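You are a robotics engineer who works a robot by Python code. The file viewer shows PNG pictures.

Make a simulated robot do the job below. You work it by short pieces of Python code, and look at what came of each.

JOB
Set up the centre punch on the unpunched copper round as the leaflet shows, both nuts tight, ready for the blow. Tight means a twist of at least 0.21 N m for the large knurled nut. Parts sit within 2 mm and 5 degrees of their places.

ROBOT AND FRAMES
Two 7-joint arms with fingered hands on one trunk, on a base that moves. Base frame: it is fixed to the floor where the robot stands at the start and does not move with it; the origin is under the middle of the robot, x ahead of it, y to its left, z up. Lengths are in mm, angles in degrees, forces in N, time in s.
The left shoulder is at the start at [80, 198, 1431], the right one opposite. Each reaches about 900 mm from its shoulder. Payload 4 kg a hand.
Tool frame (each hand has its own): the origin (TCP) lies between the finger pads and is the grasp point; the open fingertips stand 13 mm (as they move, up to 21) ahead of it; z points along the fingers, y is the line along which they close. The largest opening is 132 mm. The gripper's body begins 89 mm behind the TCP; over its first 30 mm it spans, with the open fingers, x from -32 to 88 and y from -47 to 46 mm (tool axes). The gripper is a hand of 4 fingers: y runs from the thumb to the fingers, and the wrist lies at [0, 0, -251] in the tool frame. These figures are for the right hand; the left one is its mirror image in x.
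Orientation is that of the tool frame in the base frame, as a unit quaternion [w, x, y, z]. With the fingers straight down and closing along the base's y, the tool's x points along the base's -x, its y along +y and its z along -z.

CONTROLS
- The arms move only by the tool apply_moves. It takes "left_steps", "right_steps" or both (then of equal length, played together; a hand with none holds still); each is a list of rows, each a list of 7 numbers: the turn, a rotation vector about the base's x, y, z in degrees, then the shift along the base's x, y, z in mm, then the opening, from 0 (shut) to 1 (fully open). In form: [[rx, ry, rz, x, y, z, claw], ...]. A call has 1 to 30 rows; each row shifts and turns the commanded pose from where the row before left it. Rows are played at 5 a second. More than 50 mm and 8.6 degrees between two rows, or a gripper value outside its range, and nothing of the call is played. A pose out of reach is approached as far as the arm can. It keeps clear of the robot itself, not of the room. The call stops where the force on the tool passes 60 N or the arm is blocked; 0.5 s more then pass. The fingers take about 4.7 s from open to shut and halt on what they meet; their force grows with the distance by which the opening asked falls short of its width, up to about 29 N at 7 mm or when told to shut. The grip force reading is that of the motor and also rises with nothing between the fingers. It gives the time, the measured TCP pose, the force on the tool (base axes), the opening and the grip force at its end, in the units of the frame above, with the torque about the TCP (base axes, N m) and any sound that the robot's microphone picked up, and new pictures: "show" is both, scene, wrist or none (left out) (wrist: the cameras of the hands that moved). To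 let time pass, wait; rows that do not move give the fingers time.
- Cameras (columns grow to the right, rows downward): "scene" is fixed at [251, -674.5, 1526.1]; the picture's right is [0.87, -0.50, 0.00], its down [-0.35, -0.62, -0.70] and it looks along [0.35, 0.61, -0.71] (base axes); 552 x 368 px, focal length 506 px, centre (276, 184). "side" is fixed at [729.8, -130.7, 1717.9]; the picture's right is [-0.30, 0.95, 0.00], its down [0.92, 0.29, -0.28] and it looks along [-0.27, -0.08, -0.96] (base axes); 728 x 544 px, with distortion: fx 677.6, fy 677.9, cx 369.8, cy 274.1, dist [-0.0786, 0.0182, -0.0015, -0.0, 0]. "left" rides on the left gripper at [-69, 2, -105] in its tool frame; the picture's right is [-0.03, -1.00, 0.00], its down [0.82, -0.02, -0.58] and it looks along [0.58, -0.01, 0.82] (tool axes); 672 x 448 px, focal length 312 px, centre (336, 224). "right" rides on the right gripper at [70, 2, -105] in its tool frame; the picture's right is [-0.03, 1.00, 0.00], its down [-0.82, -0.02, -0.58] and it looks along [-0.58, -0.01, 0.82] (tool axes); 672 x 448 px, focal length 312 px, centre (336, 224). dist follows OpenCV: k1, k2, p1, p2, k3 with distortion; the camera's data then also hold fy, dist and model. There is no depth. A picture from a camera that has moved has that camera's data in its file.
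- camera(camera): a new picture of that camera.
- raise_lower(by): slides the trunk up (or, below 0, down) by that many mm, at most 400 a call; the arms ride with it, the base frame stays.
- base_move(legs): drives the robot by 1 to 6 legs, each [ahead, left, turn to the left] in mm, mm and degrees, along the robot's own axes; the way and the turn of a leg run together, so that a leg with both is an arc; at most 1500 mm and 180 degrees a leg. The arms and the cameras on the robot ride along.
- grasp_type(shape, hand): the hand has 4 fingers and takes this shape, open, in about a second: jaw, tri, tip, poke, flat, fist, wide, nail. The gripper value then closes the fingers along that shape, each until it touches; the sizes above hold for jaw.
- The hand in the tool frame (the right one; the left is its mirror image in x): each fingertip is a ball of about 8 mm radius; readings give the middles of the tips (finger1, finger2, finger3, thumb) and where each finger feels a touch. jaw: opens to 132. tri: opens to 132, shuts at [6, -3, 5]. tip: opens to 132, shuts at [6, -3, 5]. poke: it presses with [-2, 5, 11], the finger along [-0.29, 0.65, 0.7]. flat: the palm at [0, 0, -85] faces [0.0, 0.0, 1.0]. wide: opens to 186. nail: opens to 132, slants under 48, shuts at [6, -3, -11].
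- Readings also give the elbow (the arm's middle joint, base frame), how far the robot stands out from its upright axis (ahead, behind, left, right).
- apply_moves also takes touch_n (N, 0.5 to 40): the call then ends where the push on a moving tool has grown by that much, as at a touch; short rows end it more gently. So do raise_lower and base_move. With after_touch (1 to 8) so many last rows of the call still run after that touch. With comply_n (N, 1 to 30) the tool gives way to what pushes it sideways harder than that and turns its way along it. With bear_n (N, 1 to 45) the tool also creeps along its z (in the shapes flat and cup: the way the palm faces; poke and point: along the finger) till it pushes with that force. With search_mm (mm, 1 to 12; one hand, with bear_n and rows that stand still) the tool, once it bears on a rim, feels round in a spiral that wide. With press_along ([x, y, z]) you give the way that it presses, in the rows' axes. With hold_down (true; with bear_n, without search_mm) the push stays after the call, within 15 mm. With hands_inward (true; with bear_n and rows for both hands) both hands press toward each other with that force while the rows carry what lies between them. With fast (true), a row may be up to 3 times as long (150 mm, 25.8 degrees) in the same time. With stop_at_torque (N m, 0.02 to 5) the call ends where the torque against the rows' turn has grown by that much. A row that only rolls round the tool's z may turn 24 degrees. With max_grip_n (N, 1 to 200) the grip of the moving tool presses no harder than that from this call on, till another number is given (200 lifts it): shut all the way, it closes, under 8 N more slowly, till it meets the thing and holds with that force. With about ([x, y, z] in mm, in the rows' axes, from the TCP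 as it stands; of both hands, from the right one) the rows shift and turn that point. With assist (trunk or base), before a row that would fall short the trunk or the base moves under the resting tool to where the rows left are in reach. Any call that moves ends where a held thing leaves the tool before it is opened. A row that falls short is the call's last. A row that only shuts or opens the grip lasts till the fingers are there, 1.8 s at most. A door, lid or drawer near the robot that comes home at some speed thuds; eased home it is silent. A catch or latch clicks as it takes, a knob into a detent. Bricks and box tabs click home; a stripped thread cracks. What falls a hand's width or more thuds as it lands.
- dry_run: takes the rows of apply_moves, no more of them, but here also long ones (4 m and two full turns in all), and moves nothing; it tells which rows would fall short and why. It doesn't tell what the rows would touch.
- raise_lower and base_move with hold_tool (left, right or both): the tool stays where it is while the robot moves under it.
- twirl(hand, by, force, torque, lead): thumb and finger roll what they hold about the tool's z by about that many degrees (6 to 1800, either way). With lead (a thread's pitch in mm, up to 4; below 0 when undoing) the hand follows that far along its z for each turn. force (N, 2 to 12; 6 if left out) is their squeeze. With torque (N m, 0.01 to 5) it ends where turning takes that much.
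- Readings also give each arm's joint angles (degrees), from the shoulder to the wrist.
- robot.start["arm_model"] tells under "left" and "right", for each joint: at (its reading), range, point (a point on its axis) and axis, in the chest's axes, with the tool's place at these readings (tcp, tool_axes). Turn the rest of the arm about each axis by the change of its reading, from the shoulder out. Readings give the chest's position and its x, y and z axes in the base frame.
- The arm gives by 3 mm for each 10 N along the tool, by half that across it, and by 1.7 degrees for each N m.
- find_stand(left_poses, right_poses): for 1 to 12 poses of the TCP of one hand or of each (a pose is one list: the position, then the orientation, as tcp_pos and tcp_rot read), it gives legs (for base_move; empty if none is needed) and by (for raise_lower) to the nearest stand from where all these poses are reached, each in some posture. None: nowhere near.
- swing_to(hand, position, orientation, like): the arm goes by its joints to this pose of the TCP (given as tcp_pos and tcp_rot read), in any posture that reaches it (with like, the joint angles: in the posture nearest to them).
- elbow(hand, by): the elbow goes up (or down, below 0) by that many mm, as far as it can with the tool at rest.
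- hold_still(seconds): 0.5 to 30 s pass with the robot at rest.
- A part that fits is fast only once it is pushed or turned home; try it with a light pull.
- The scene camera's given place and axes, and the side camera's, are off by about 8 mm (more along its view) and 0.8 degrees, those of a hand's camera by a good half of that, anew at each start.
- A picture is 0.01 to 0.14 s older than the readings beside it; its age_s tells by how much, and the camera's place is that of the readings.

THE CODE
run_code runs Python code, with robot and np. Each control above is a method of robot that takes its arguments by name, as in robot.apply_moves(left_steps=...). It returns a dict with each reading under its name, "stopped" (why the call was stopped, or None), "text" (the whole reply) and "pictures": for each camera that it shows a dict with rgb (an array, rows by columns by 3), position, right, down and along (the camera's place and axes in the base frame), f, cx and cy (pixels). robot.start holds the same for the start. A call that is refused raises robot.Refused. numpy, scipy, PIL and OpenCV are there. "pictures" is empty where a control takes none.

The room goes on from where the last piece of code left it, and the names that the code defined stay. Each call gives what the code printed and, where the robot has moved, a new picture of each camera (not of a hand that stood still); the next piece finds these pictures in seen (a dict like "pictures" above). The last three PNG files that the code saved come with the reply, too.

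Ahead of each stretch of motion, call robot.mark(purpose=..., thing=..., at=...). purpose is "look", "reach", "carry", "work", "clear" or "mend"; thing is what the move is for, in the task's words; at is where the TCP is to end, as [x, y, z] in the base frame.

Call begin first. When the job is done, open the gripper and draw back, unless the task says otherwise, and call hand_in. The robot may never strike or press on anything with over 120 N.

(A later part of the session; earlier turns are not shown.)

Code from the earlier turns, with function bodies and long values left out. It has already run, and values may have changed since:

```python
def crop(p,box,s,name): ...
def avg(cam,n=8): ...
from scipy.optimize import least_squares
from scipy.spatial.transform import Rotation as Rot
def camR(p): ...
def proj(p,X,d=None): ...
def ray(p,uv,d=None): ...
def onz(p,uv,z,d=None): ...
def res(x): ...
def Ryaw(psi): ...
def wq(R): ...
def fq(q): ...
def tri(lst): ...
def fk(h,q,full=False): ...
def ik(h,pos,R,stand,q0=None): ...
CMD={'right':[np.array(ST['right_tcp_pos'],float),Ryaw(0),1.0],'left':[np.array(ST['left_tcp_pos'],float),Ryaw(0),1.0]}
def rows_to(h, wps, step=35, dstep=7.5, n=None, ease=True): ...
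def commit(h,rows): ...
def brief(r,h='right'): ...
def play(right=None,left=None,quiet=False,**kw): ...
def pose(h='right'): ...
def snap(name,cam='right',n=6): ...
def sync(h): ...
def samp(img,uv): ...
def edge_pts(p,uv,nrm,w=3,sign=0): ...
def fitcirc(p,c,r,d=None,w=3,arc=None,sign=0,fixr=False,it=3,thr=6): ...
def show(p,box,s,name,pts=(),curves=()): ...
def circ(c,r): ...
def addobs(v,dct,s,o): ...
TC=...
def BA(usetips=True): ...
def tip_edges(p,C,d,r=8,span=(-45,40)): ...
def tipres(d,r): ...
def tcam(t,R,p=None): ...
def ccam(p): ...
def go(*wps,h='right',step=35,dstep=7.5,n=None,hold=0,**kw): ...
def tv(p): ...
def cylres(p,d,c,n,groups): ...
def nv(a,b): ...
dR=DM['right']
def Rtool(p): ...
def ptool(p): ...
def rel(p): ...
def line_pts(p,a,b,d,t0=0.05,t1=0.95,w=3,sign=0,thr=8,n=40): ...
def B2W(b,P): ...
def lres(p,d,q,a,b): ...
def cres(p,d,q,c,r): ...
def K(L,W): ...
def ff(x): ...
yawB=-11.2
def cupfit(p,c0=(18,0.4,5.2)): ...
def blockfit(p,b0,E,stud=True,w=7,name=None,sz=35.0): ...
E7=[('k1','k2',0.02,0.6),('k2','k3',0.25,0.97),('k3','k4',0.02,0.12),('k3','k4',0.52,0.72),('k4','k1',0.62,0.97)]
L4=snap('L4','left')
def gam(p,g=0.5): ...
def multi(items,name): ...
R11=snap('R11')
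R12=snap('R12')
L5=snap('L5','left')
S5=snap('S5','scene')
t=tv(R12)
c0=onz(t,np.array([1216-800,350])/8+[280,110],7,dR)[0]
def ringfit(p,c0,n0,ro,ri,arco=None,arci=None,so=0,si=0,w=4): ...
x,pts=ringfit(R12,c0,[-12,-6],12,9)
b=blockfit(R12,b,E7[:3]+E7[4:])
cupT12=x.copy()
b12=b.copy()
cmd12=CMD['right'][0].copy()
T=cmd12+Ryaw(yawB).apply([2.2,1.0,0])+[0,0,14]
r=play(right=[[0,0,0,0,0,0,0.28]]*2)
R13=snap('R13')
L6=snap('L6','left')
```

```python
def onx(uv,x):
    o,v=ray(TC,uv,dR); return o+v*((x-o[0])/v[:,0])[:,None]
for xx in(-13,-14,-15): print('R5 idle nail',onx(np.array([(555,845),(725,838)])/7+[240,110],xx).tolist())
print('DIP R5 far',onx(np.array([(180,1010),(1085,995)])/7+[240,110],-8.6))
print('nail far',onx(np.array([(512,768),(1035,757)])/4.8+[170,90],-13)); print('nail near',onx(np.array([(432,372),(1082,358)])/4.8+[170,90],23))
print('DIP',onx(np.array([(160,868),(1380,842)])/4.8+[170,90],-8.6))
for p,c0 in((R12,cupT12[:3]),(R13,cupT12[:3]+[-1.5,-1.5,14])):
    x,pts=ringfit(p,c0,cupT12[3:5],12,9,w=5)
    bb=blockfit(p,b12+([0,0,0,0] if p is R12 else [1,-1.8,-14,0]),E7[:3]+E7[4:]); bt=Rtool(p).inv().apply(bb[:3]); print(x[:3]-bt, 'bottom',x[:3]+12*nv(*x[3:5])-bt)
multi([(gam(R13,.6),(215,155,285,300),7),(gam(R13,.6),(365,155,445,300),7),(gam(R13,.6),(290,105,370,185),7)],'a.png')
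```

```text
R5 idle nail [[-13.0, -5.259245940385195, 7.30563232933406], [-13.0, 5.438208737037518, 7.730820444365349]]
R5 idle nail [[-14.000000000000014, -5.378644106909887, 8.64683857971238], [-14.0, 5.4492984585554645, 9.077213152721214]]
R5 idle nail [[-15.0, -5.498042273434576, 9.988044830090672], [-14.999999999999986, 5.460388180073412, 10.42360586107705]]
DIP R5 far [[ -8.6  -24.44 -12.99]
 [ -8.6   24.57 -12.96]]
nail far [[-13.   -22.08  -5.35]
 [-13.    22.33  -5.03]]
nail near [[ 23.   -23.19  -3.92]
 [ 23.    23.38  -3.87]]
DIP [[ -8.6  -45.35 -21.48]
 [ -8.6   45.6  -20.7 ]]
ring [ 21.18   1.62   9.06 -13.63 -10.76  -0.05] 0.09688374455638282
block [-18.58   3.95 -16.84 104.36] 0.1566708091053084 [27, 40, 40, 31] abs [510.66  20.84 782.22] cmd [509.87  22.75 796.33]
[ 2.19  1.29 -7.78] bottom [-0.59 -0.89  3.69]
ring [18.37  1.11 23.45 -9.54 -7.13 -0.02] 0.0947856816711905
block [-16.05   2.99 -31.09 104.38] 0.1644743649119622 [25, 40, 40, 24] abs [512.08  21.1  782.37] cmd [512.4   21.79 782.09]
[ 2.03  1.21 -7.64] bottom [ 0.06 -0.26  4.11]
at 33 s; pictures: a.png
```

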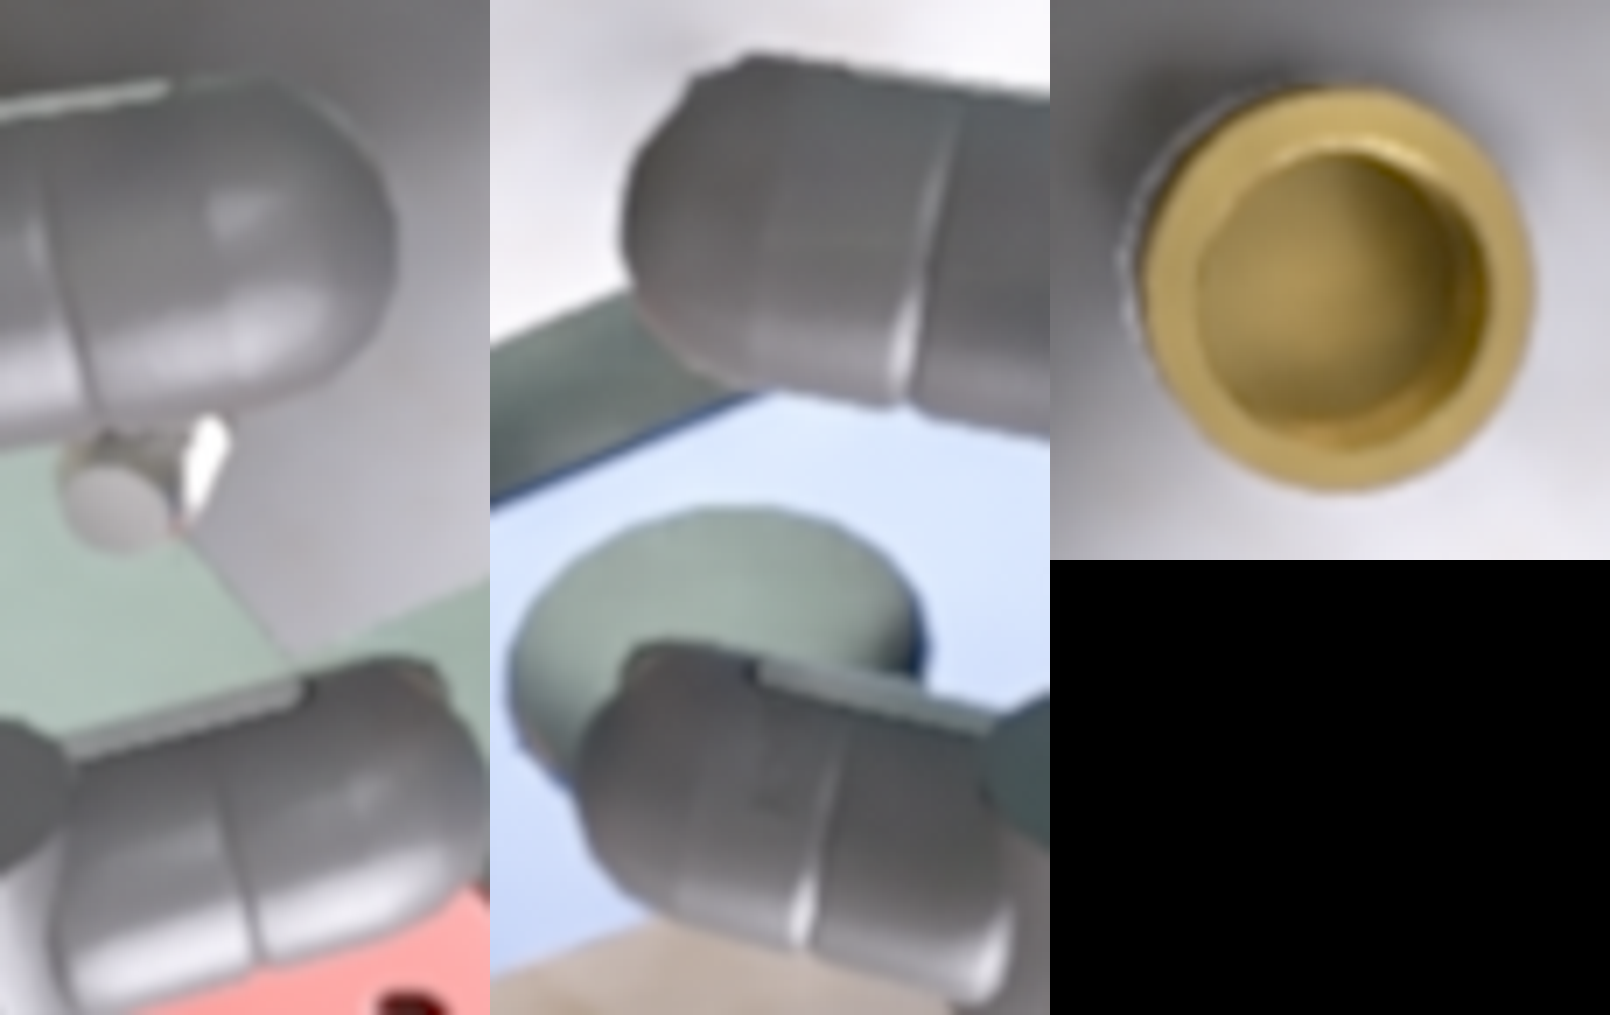

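```python
T=CMD['right'][0]+Ryaw(yawB).apply([0.2,1.0,0])+[0,0,-33.2]
robot.mark(purpose='mend',thing='brass slug cup',at=T.tolist())
r=go((T+[0,0,3],None,0.26),step=8,quiet=True); r=go((T,None,0.26),n=3,hold=1)
R14=snap('R14')
E14=[('k1','k2',0.02,0.6),('k2','k3',0.25,0.9),('k3','k4',0.5,0.68),('k4','k1',0.85,0.98)]
b=blockfit(R14,[-17,3,2.2,104.4],E14,name='a.png',w=9); bt=Rtool(R14).inv().apply(b[:3]); print(bt)
x,pts=ringfit(R14,bt+[2.1,1.25,-7.7],[-12,-8],12,9,w=5); print(x[:3]-bt)
```

```text
clock: 35.5
right_tcp_pos: [526.8, 19.2, 780.1]
right_tcp_rot: [0.0, 0.096, 0.995, -0.001]
right_ft_force: [0.0, 0.3, 0.8]
right_torque: [-0.02, 0.0, -0.03]
right_gripper_width: 35.7
right_grasp_force: 0.0
right_shape: nail
right_fingertips: [[18.1, 25.4, -11.7], [-17.9, 25.7, -11.1], [-18.0, -24.9, -11.4], [18.4, -26.8, -11.8]]
right_joint angles: [-25.9, 7.7, 55.4, 34.9, 41.5, -121.2, -11.4]
right joints allow a turn about the tool's z of: [190.0, -170.0]
chest position: [1.7, 1.0, 1237.0]
stops so far: 1
block [-16.61   1.42   2.49 104.05] 0.1960911544062213 [26, 40, 40, 37] abs [511.27  20.44 783.28] cmd [511.84  21.24 782.47]
[16.57 -1.79 -2.49]
ring [ 19.08  -0.59 -10.22 -12.79  -9.94  -0.04] 0.07454322237539479
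[ 2.5   1.2  -7.74]
at 36 s; pictures: scene, right, side, a.png
```

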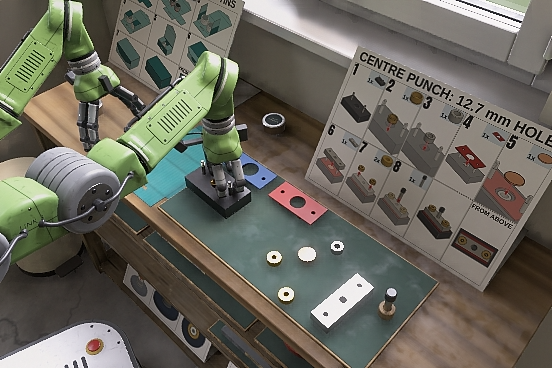

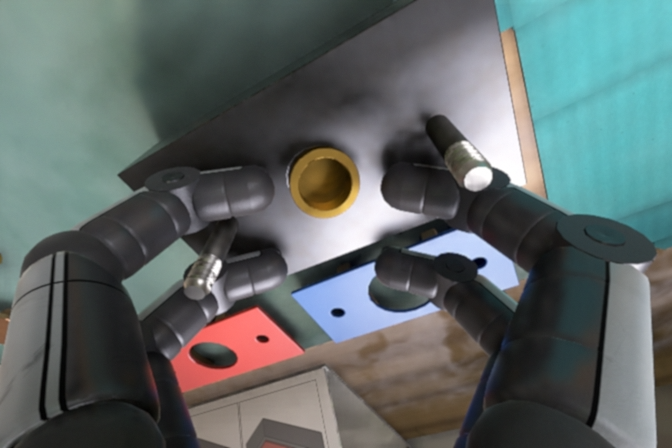

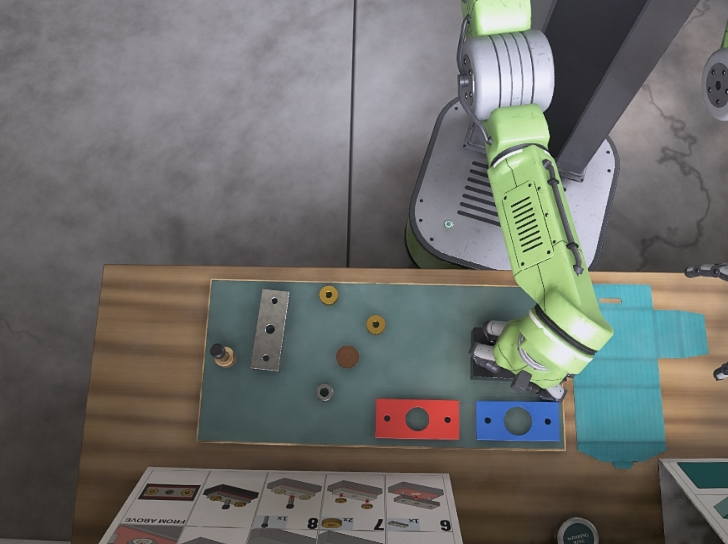

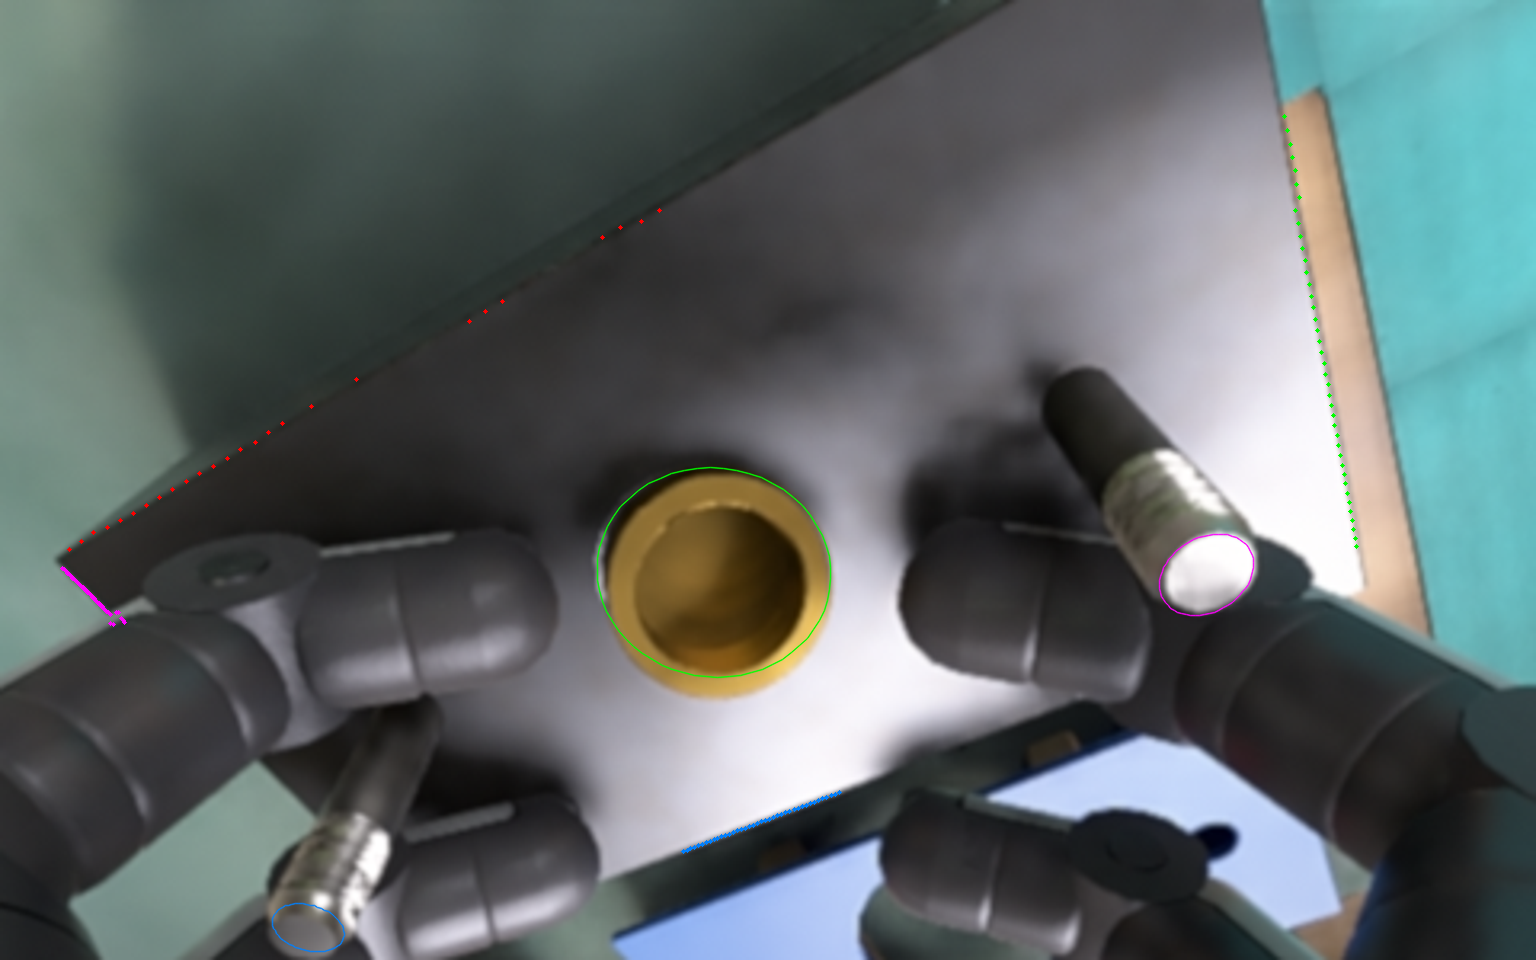

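```python
d0=Ryaw(yawB).apply([0.5,-0.5,0])
r=play(right=[[0,0,0,d0[0],d0[1],-0.5,0.26],[0,0,0,0,0,-0.4,0.26]],quiet=True)
r=play(right=[[0,0,0,0,0,0,0.1]]*4,max_grip_n=2.5)
R15=snap('R15')
b=blockfit(R15,b,E14,name='a.png',w=6); bt=Rtool(R15).inv().apply(b[:3]); print(bt)
x,pts=ringfit(R15,bt+[2.1,1.25,-7.7],[-12,-8],12,9,w=5,arco=[(-65,65),(115,245)]); print(x[:3]-bt)
L7=snap('L7','left'); multi([(gam(R15,.7),(270,130,380,235),7),(gam(L7,.7),(295,340,365,400),11)],'b.png')
```

```text
clock: 37.4
right_tcp_pos: [526.9, 20.7, 780.9]
right_tcp_rot: [0.0, 0.096, 0.995, -0.001]
right_ft_force: [0.9, 0.9, 0.9]
right_mean force: [1.27, 0.22, 0.97]
right_torque: [-0.02, 0.05, 0.03]
right_gripper_width: 23.1
right_grasp_force: 2.6
right_shape: nail
right_fingertips: [[17.7, 17.3, -11.5], [-18.5, 20.1, -10.7], [-17.4, -17.0, -12.0], [18.2, -18.8, -11.4]]
right_touch: [-, [-13.7, 14.6, -2.5], -, [17.0, -16.0, -5.7]]
right_joint angles: [-26.0, 7.6, 55.5, 35.0, 41.5, -121.2, -11.3]
right joints allow a turn about the tool's z of: [190.0, -170.0]
chest position: [1.9, 1.0, 1237.0]
stops so far: 1
block [-15.66   0.51   3.46 104.07] 0.2624503251296122 [29, 40, 40, 40] abs [511.25  21.28 783.97] cmd [512.2   19.94 782.54]
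[15.47 -2.5  -3.46]
ring [ 18.16  -1.19 -11.58 -12.74 -11.1   -0.05] 0.07904133787575063
[ 2.7   1.31 -8.12]
at 37 s; pictures: scene, right, side, a.png, b.png
```

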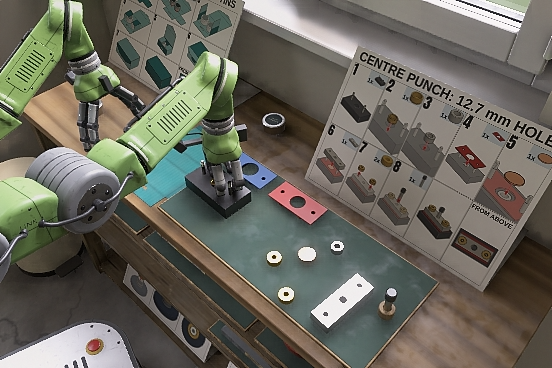

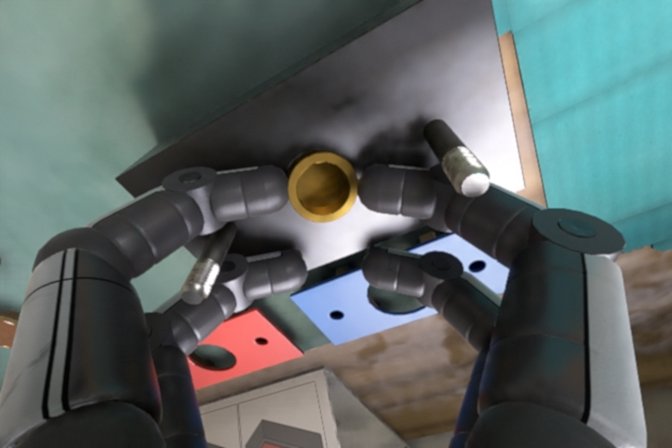

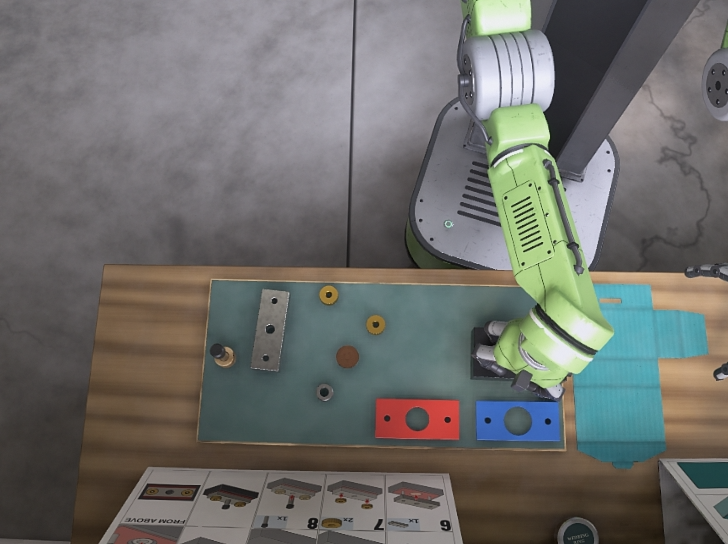

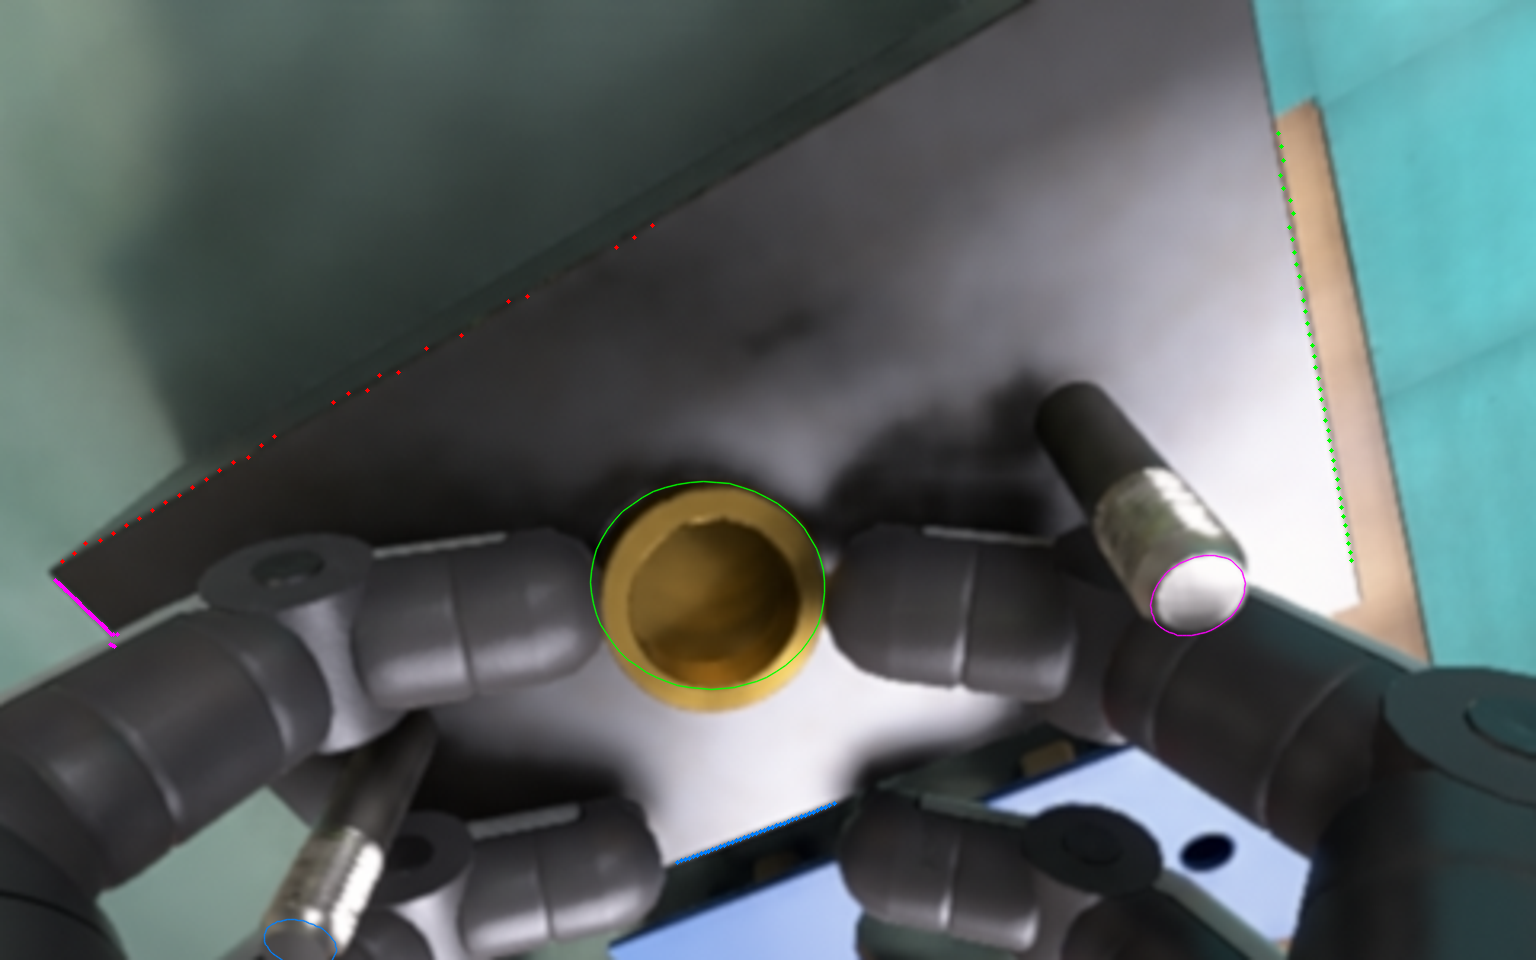

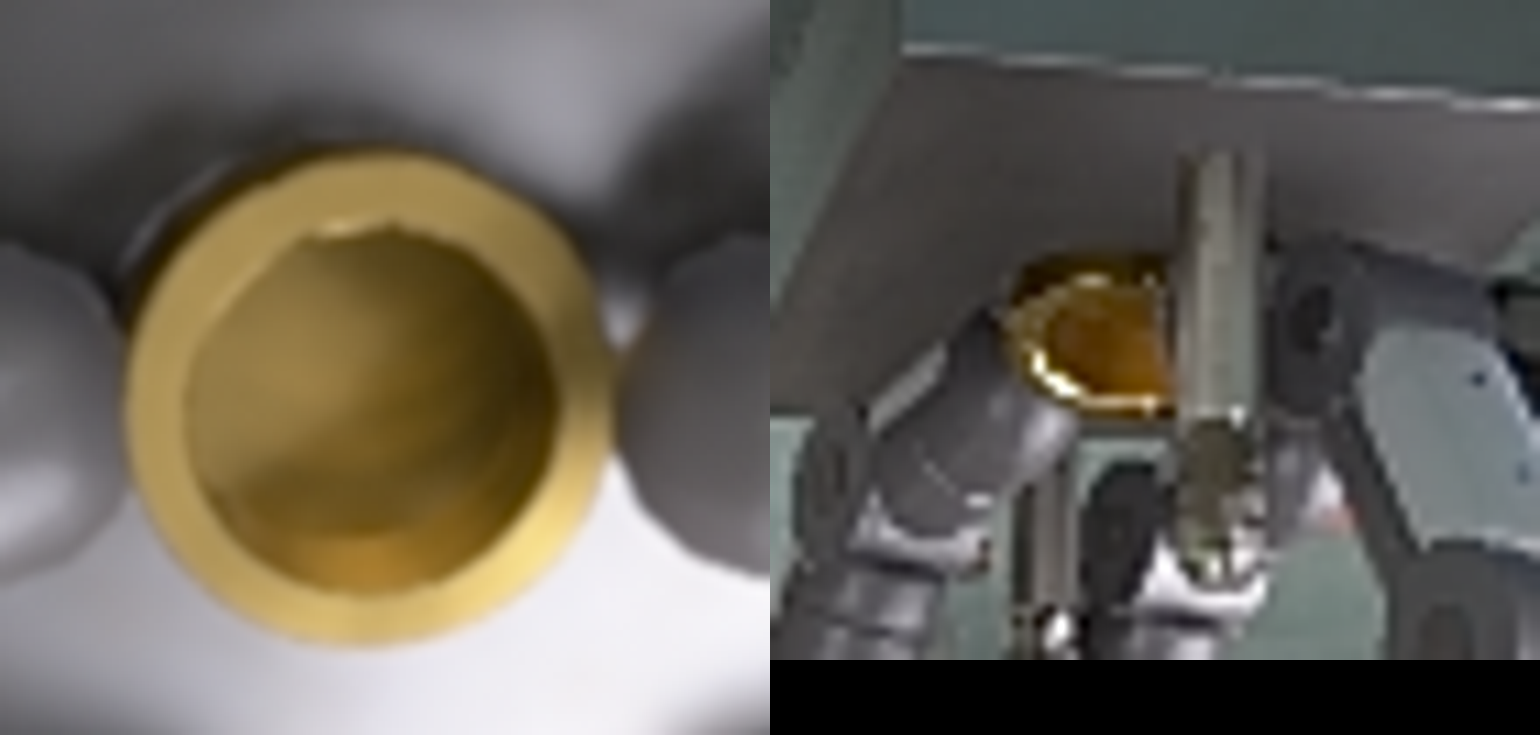

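```python
def about(pt_tool,rv_tool,shift=(0,0,0)):
    p,R,_=CMD['right']; R2=R*Rot.from_rotvec(np.radians(rv_tool)); return p+R.apply(pt_tool)-R2.apply(pt_tool)+np.array(shift),R2
T,R2=about([18,0,-11.4],[0,-4,0],Ryaw(yawB).apply([0,-0.2,0])+[0,0,1.2])
print(R2.apply([-18,0,0]))
r=go((T,R2,None),n=3,hold=4)
R16=snap('R16')
b=blockfit(R16,b,E14,w=6); 
x,pts=ringfit(R16,x[:3],[-9,-10],12,9,w=5,arco=[(-65,65),(115,245)]); Y=Ryaw(yawB).inv(); print('top',Y.apply(Rtool(R16).apply(x[:3])-b[:3]),'axis',np.degrees(Y.apply(Rtool(R16).apply(nv(*x[3:5])))))
L7=snap('L7','left'); multi([(gam(R16,.7),(270,130,380,235),7),(gam(L7,.7),(295,340,365,400),11)],'b.png')
```

```text
[17.61 -3.49  1.26]
clock: 38.9
right_tcp_pos: [527.5, 18.6, 783.4]
right_tcp_rot: [0.033, 0.096, 0.995, -0.005]
right_ft_force: [-0.5, -0.1, 1.8]
right_mean force: [-1.23, -0.35, 1.32]
right_torque: [0.01, 0.02, 0.03]
right_gripper_width: 18.8
right_grasp_force: 2.4
right_shape: nail
right_fingertips: [[18.7, 16.9, -11.9], [-17.5, 14.5, -12.0], [-18.5, -15.3, -11.8], [18.7, -18.2, -10.8]]
right_touch: [[18.3, 12.2, -4.8], -, -, [15.7, -12.5, -4.8]]
right_joint angles: [-27.1, 4.0, 56.8, 38.8, 38.1, -119.3, -11.7]
right joints allow a turn about the tool's z of: [190.0, -170.0]
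chest position: [1.5, 0.7, 1235.7]
stops so far: 1
block [-16.11   1.86   0.5  104.14] 0.29496104953122115 [33, 40, 39, 40] abs [512.13  20.12 783.47] cmd [512.44  20.95 782.06]
ring [ 17.69   0.47  -9.15 -11.38 -14.48  -0.05] 0.06011006080485082
top [ 2.09  1.75 -7.46] axis [-14.56 -14.2   53.56]
at 39 s; pictures: scene, right, side, b.png
```

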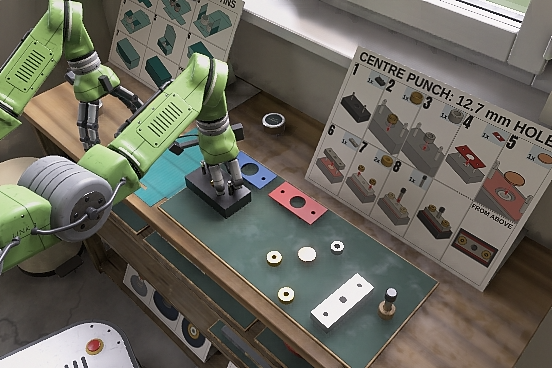

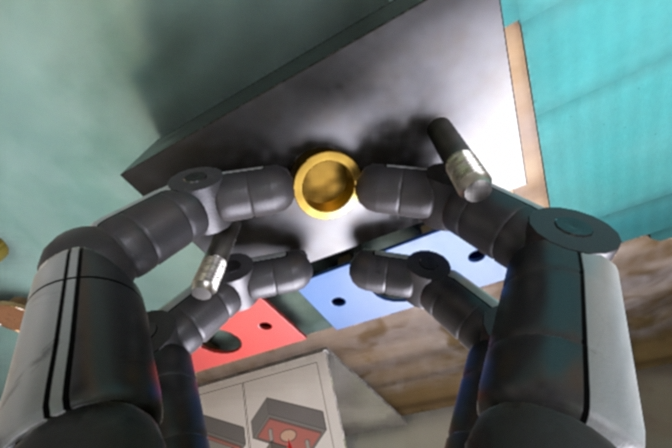

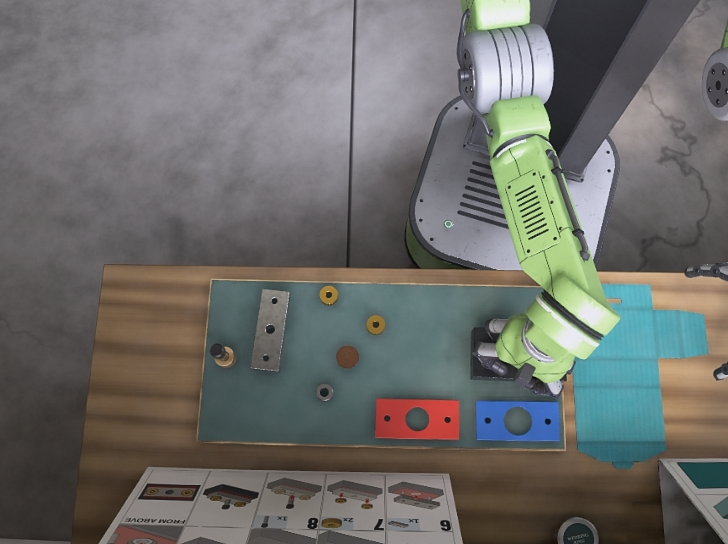

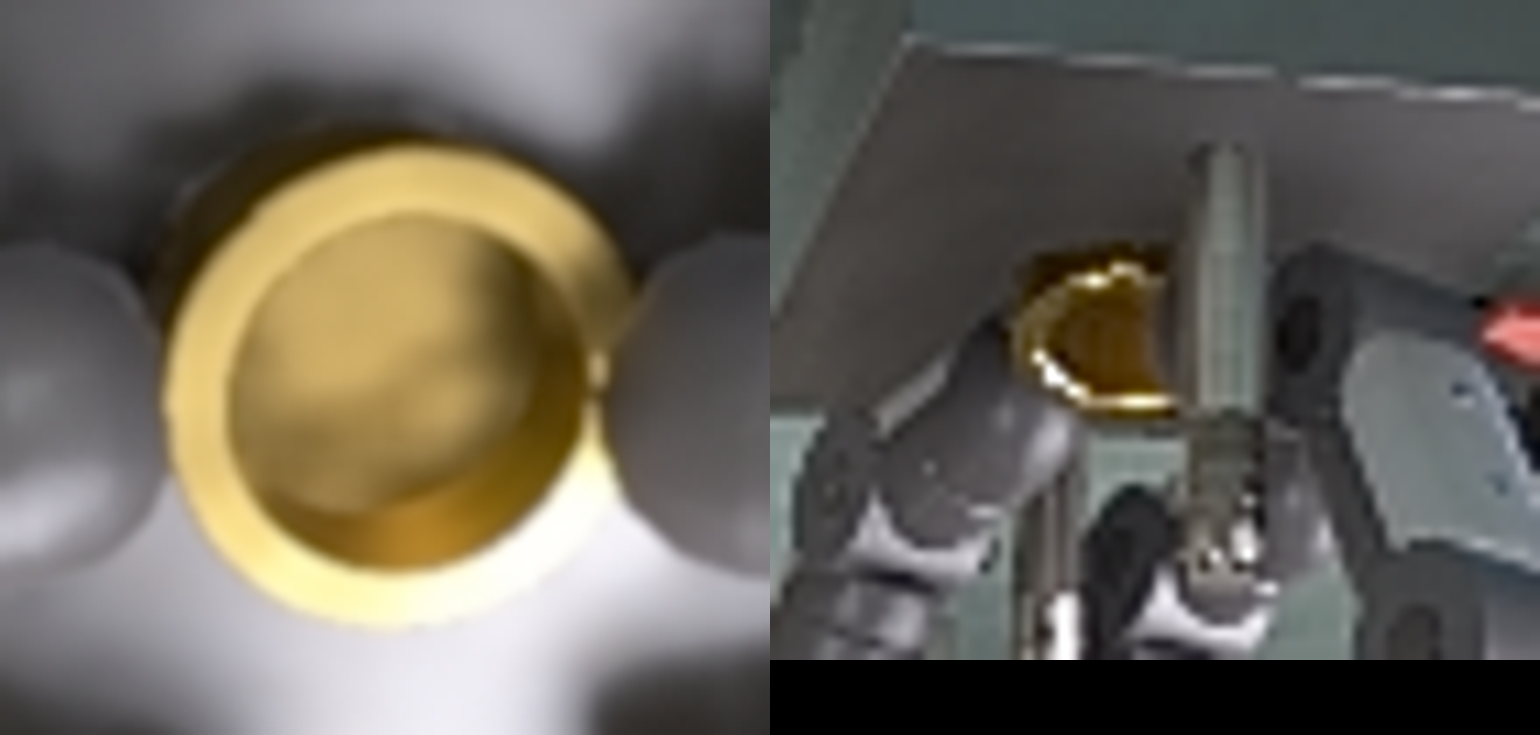

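```python
T,R2=about([18,0,-11.4],[0,4,0],[0,0,11.5])
robot.mark(purpose='mend',thing='brass slug cup',at=T.tolist())
p0=CMD['right'][0].copy()
r=go((p0+[0,0,4],None,None),(T,R2,None),n=6)
R17=snap('R17')
b=blockfit(R17,b-[0,0,9],E14,w=9); 
x,pts=ringfit(R17,x[:3],x[3:5],12,9,w=5,arco=[(-65,65),(115,245)]); print('top',Y.apply(Rtool(R17).apply(x[:3])-b[:3]),'axis',np.degrees(Y.apply(Rtool(R17).apply(nv(*x[3:5])))))
L7=snap('L7','left'); multi([(gam(R17,.7),(270,130,380,235),7),(gam(L7,.7),(295,340,365,400),11)],'b.png')
```

```text
clock: 40.7
right_tcp_pos: [526.1, 19.3, 791.0]
right_tcp_rot: [0.0, 0.096, 0.995, 0.0]
right_ft_force: [-0.3, -0.4, -0.2]
right_torque: [0.01, -0.04, 0.0]
right_gripper_width: 18.0
right_grasp_force: 1.7
right_shape: nail
right_fingertips: [[18.4, 16.3, -11.4], [-18.3, 14.2, -11.6], [-18.7, -14.4, -11.9], [18.7, -18.2, -10.8]]
right_touch: [[19.0, 12.2, -3.6], -, -, [16.5, -11.8, -5.7]]
right_joint angles: [-26.0, 7.1, 57.0, 35.8, 43.2, -124.1, -9.8]
right joints allow a turn about the tool's z of: [190.0, -170.0]
chest position: [2.4, 1.3, 1235.2]
stops so far: 1
Traceback (most recent call last):
  File "code33", line 7, in <module>
    b=blockfit(R17,b-[0,0,9],E14,w=9);
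                   ~^~~~~~~~
ValueError: operands could not be broadcast together with shapes (4,) (3,)
at 41 s; pictures: scene, right, side
```

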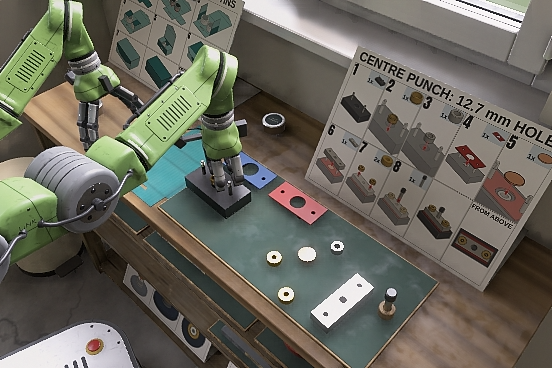

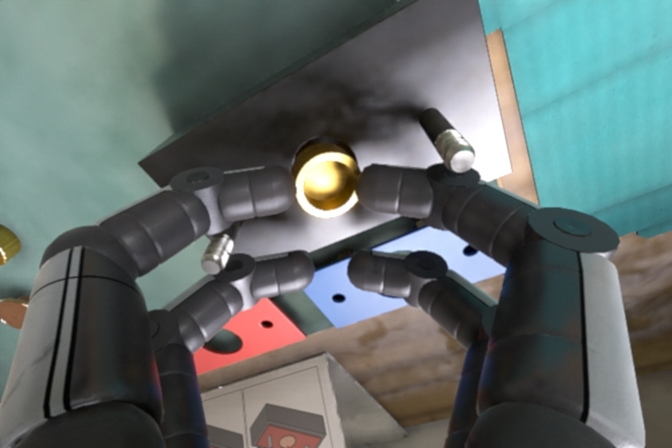

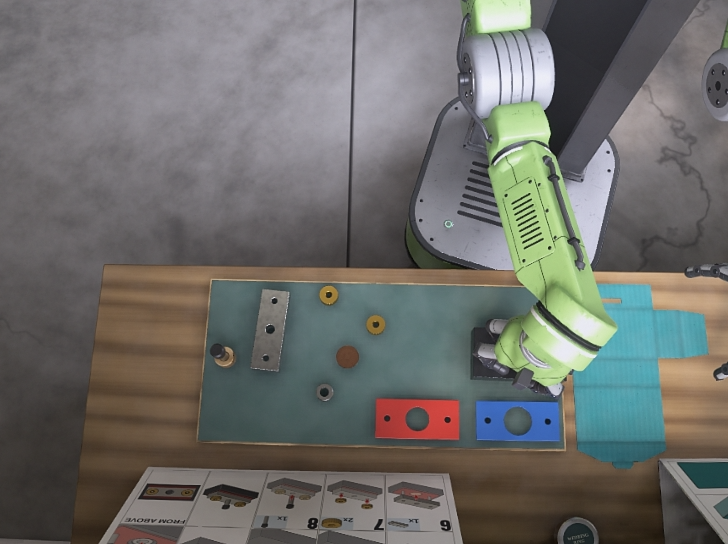

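```python
b=blockfit(R17,b-[0,0,9,0],E14,w=9); 
x,pts=ringfit(R17,x[:3],x[3:5],12,9,w=5,arco=[(-65,65),(115,245)],so=-1,si=1,arci=[(-60,65),(115,250)]); print('top',Y.apply(Rtool(R17).apply(x[:3])-b[:3]),'axis',np.degrees(Y.apply(Rtool(R17).apply(nv(*x[3:5])))))
L7=snap('L7','left'); multi([(gam(R17,.7),(270,130,380,235),7),(gam(L7,.7),(295,340,365,400),11)],'b.png')
```

```text
block [-15.45   1.81  -9.51 103.99] 0.11845103633532858 [27, 40, 40, 40] abs [511.12  20.9  782.45] cmd [512.37  21.05 782.26]
ring [ 17.24   0.78  -7.98  -7.34 -15.97  -0.02] 0.07253936541950523
top [  1.74   1.96 -17.49] axis [ -7.11 -15.67  54.65]
at 41 s; pictures: b.png
```

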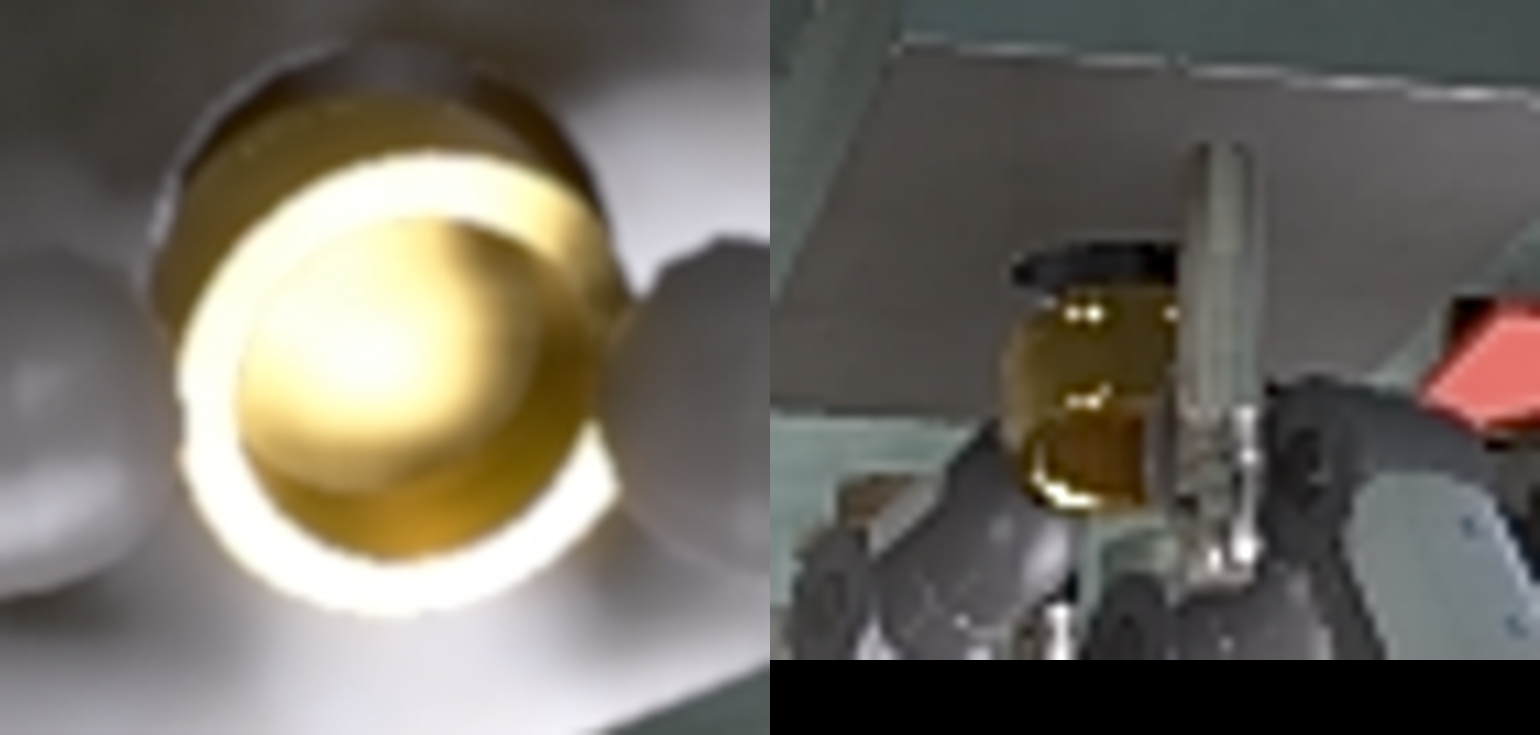

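```python
p0=CMD['right'][0].copy(); T=p0+Ryaw(yawB).apply([-0.5,19,0])+[0,0,-2.4]
robot.mark(purpose='mend',thing='brass slug cup',at=T.tolist())
r=go((T+[0,0,2.2],None,None),n=3,quiet=True)
r=go((T,None,None),(T+Ryaw(yawB).apply([0,-0.3,0]),None,None),n=2,quiet=True)
r=go((T+Ryaw(yawB).apply([0,-1.5,0]),None,0.25),n=2)
R18=snap('R18')
b=blockfit(R18,b+np.r_[p0-CMD['right'][0],0],[('k1','k2',0.05,0.6),('k2','k3',0.25,0.7),('k3','k4',0.38,0.52),('k4','k1',0.9,0.98)],w=9,name='a.png'); bt=Rtool(R18).inv().apply(b[:3]); print(bt)
```

```text
clock: 44.2
right_tcp_pos: [531.7, 36.2, 790.6]
right_tcp_rot: [0.0, 0.096, 0.995, 0.0]
right_ft_force: [0.9, 1.0, -1.1]
right_torque: [0.02, -0.02, 0.02]
right_gripper_width: 31.7
right_grasp_force: 0.1
right_shape: nail
right_fingertips: [[18.2, 23.8, -11.0], [-18.5, 24.9, -10.9], [-18.3, -24.1, -11.2], [18.4, -25.5, -10.6]]
right_joint angles: [-27.4, 10.9, 54.1, 33.6, 42.0, -122.1, -9.5]
right joints allow a turn about the tool's z of: [190.0, -170.0]
chest position: [2.4, 1.4, 1235.2]
stops so far: 1
block [-20.48 -14.93  -6.86 104.33] 0.1423796560821839 [37, 40, 40, 40] abs [511.55  21.12 783.32] cmd [511.23  21.37 782.52]
[ 17.26 -18.56   6.86]
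at 44 s; pictures: scene, right, side, a.png
```

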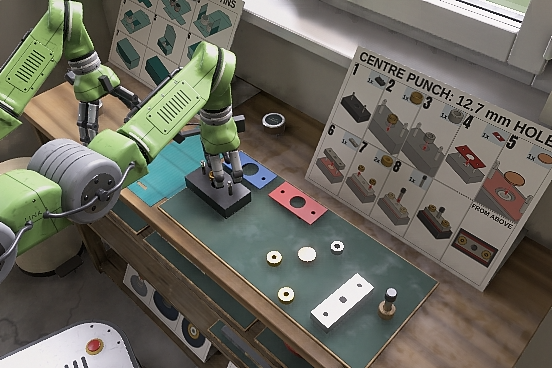

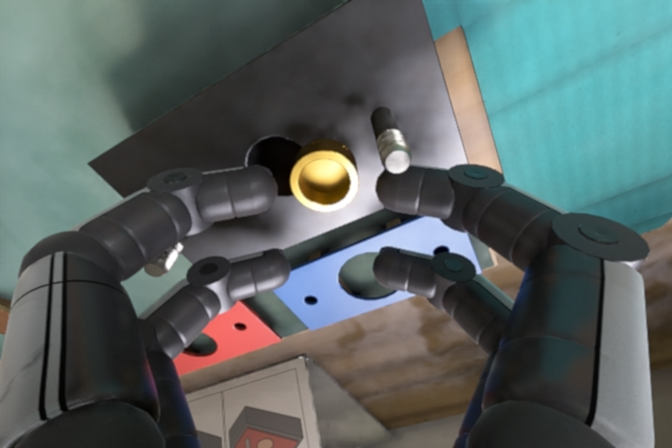

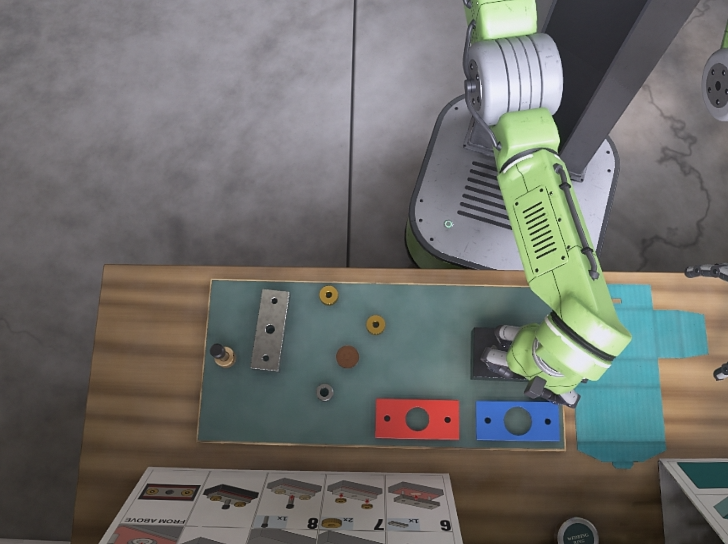

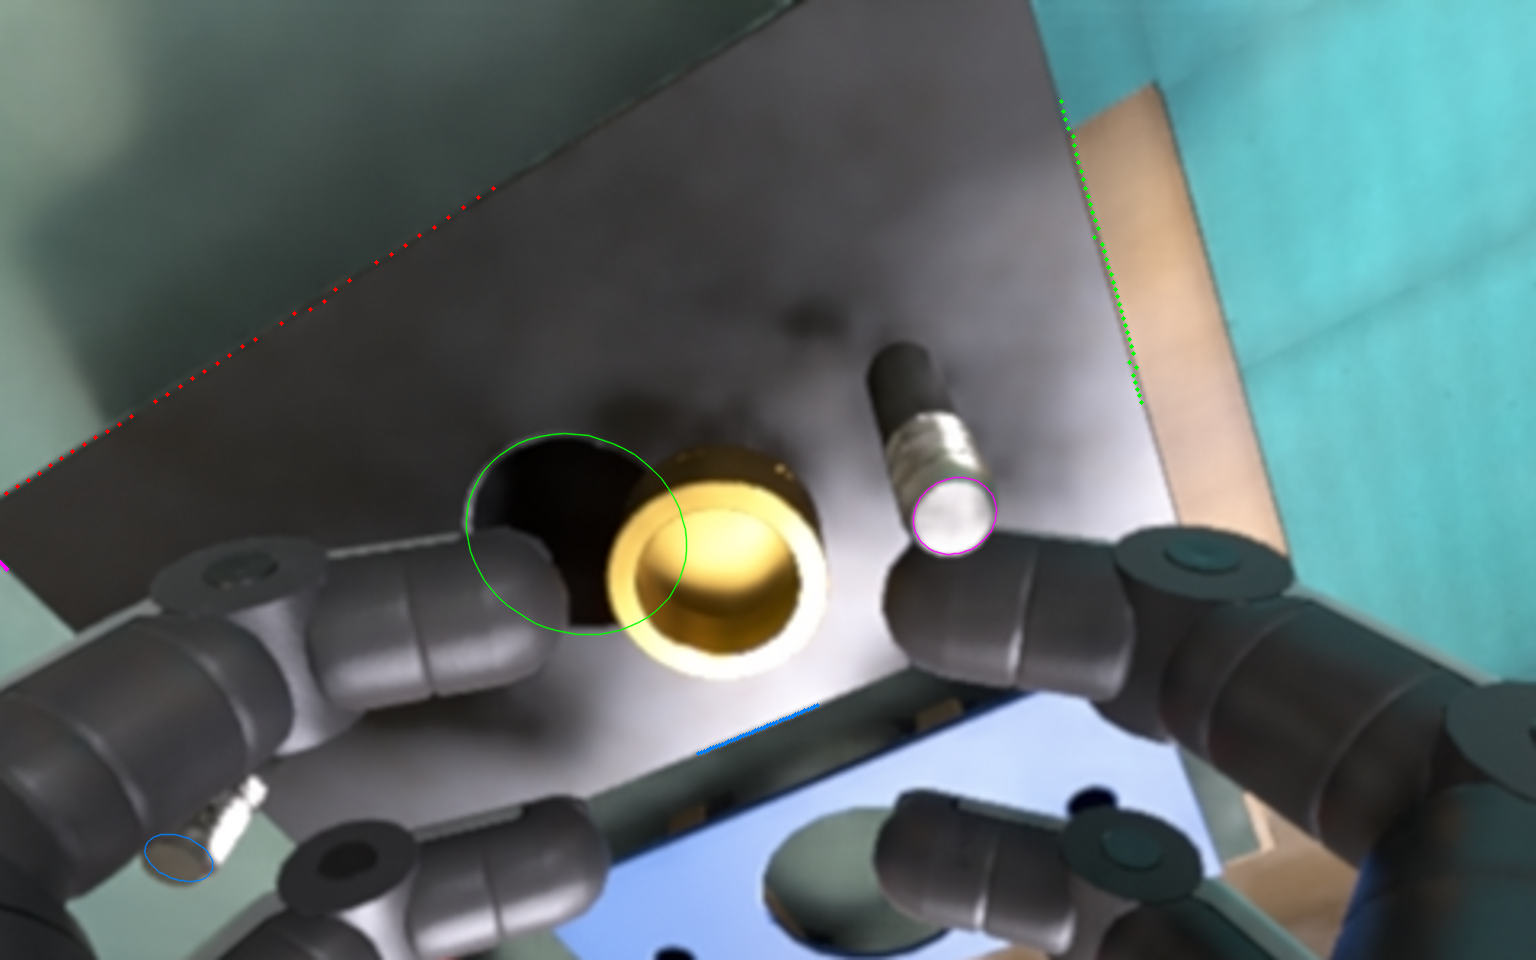

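```python
x,pts=ringfit(R18,onz(tv(R18),[324,181],-5,dR)[0],[0,0],12,9,w=4,so=-1,si=1,arci=[(70,290)]); print(x[:3]-bt)
fo=fitcirc(tv(R18),x[:3],12,dR,sign=-1); print(fo['c'],fo['r'])
fB=fitcirc(tv(R18),bt+[0,0,0.6],12.3,dR,sign=1,arc=[(-85,35),(160,185)]); print(fB['c'],fB['r'],fB['rms'])
cupb=cupfit(R18,x[:3])
show(gam(R18,.6),(235,120,385,230),10,'a.png',[fB['pts'],fo['pts']])
```

```text
ring [17.25 -1.14 -5.54  0.04  0.77  0.02] 0.07679669096036434
[ -0.02  17.42 -12.41]
[17.21 -1.1  -5.54] 12.02059004166035
[ 17.11 -18.76   7.46] 12.389436650719327 0.06812128949973406
cup [17.1  -1.13 -5.22 -0.81  0.42  0.01] 0.0787241054927641
at 44 s; pictures: a.png
```

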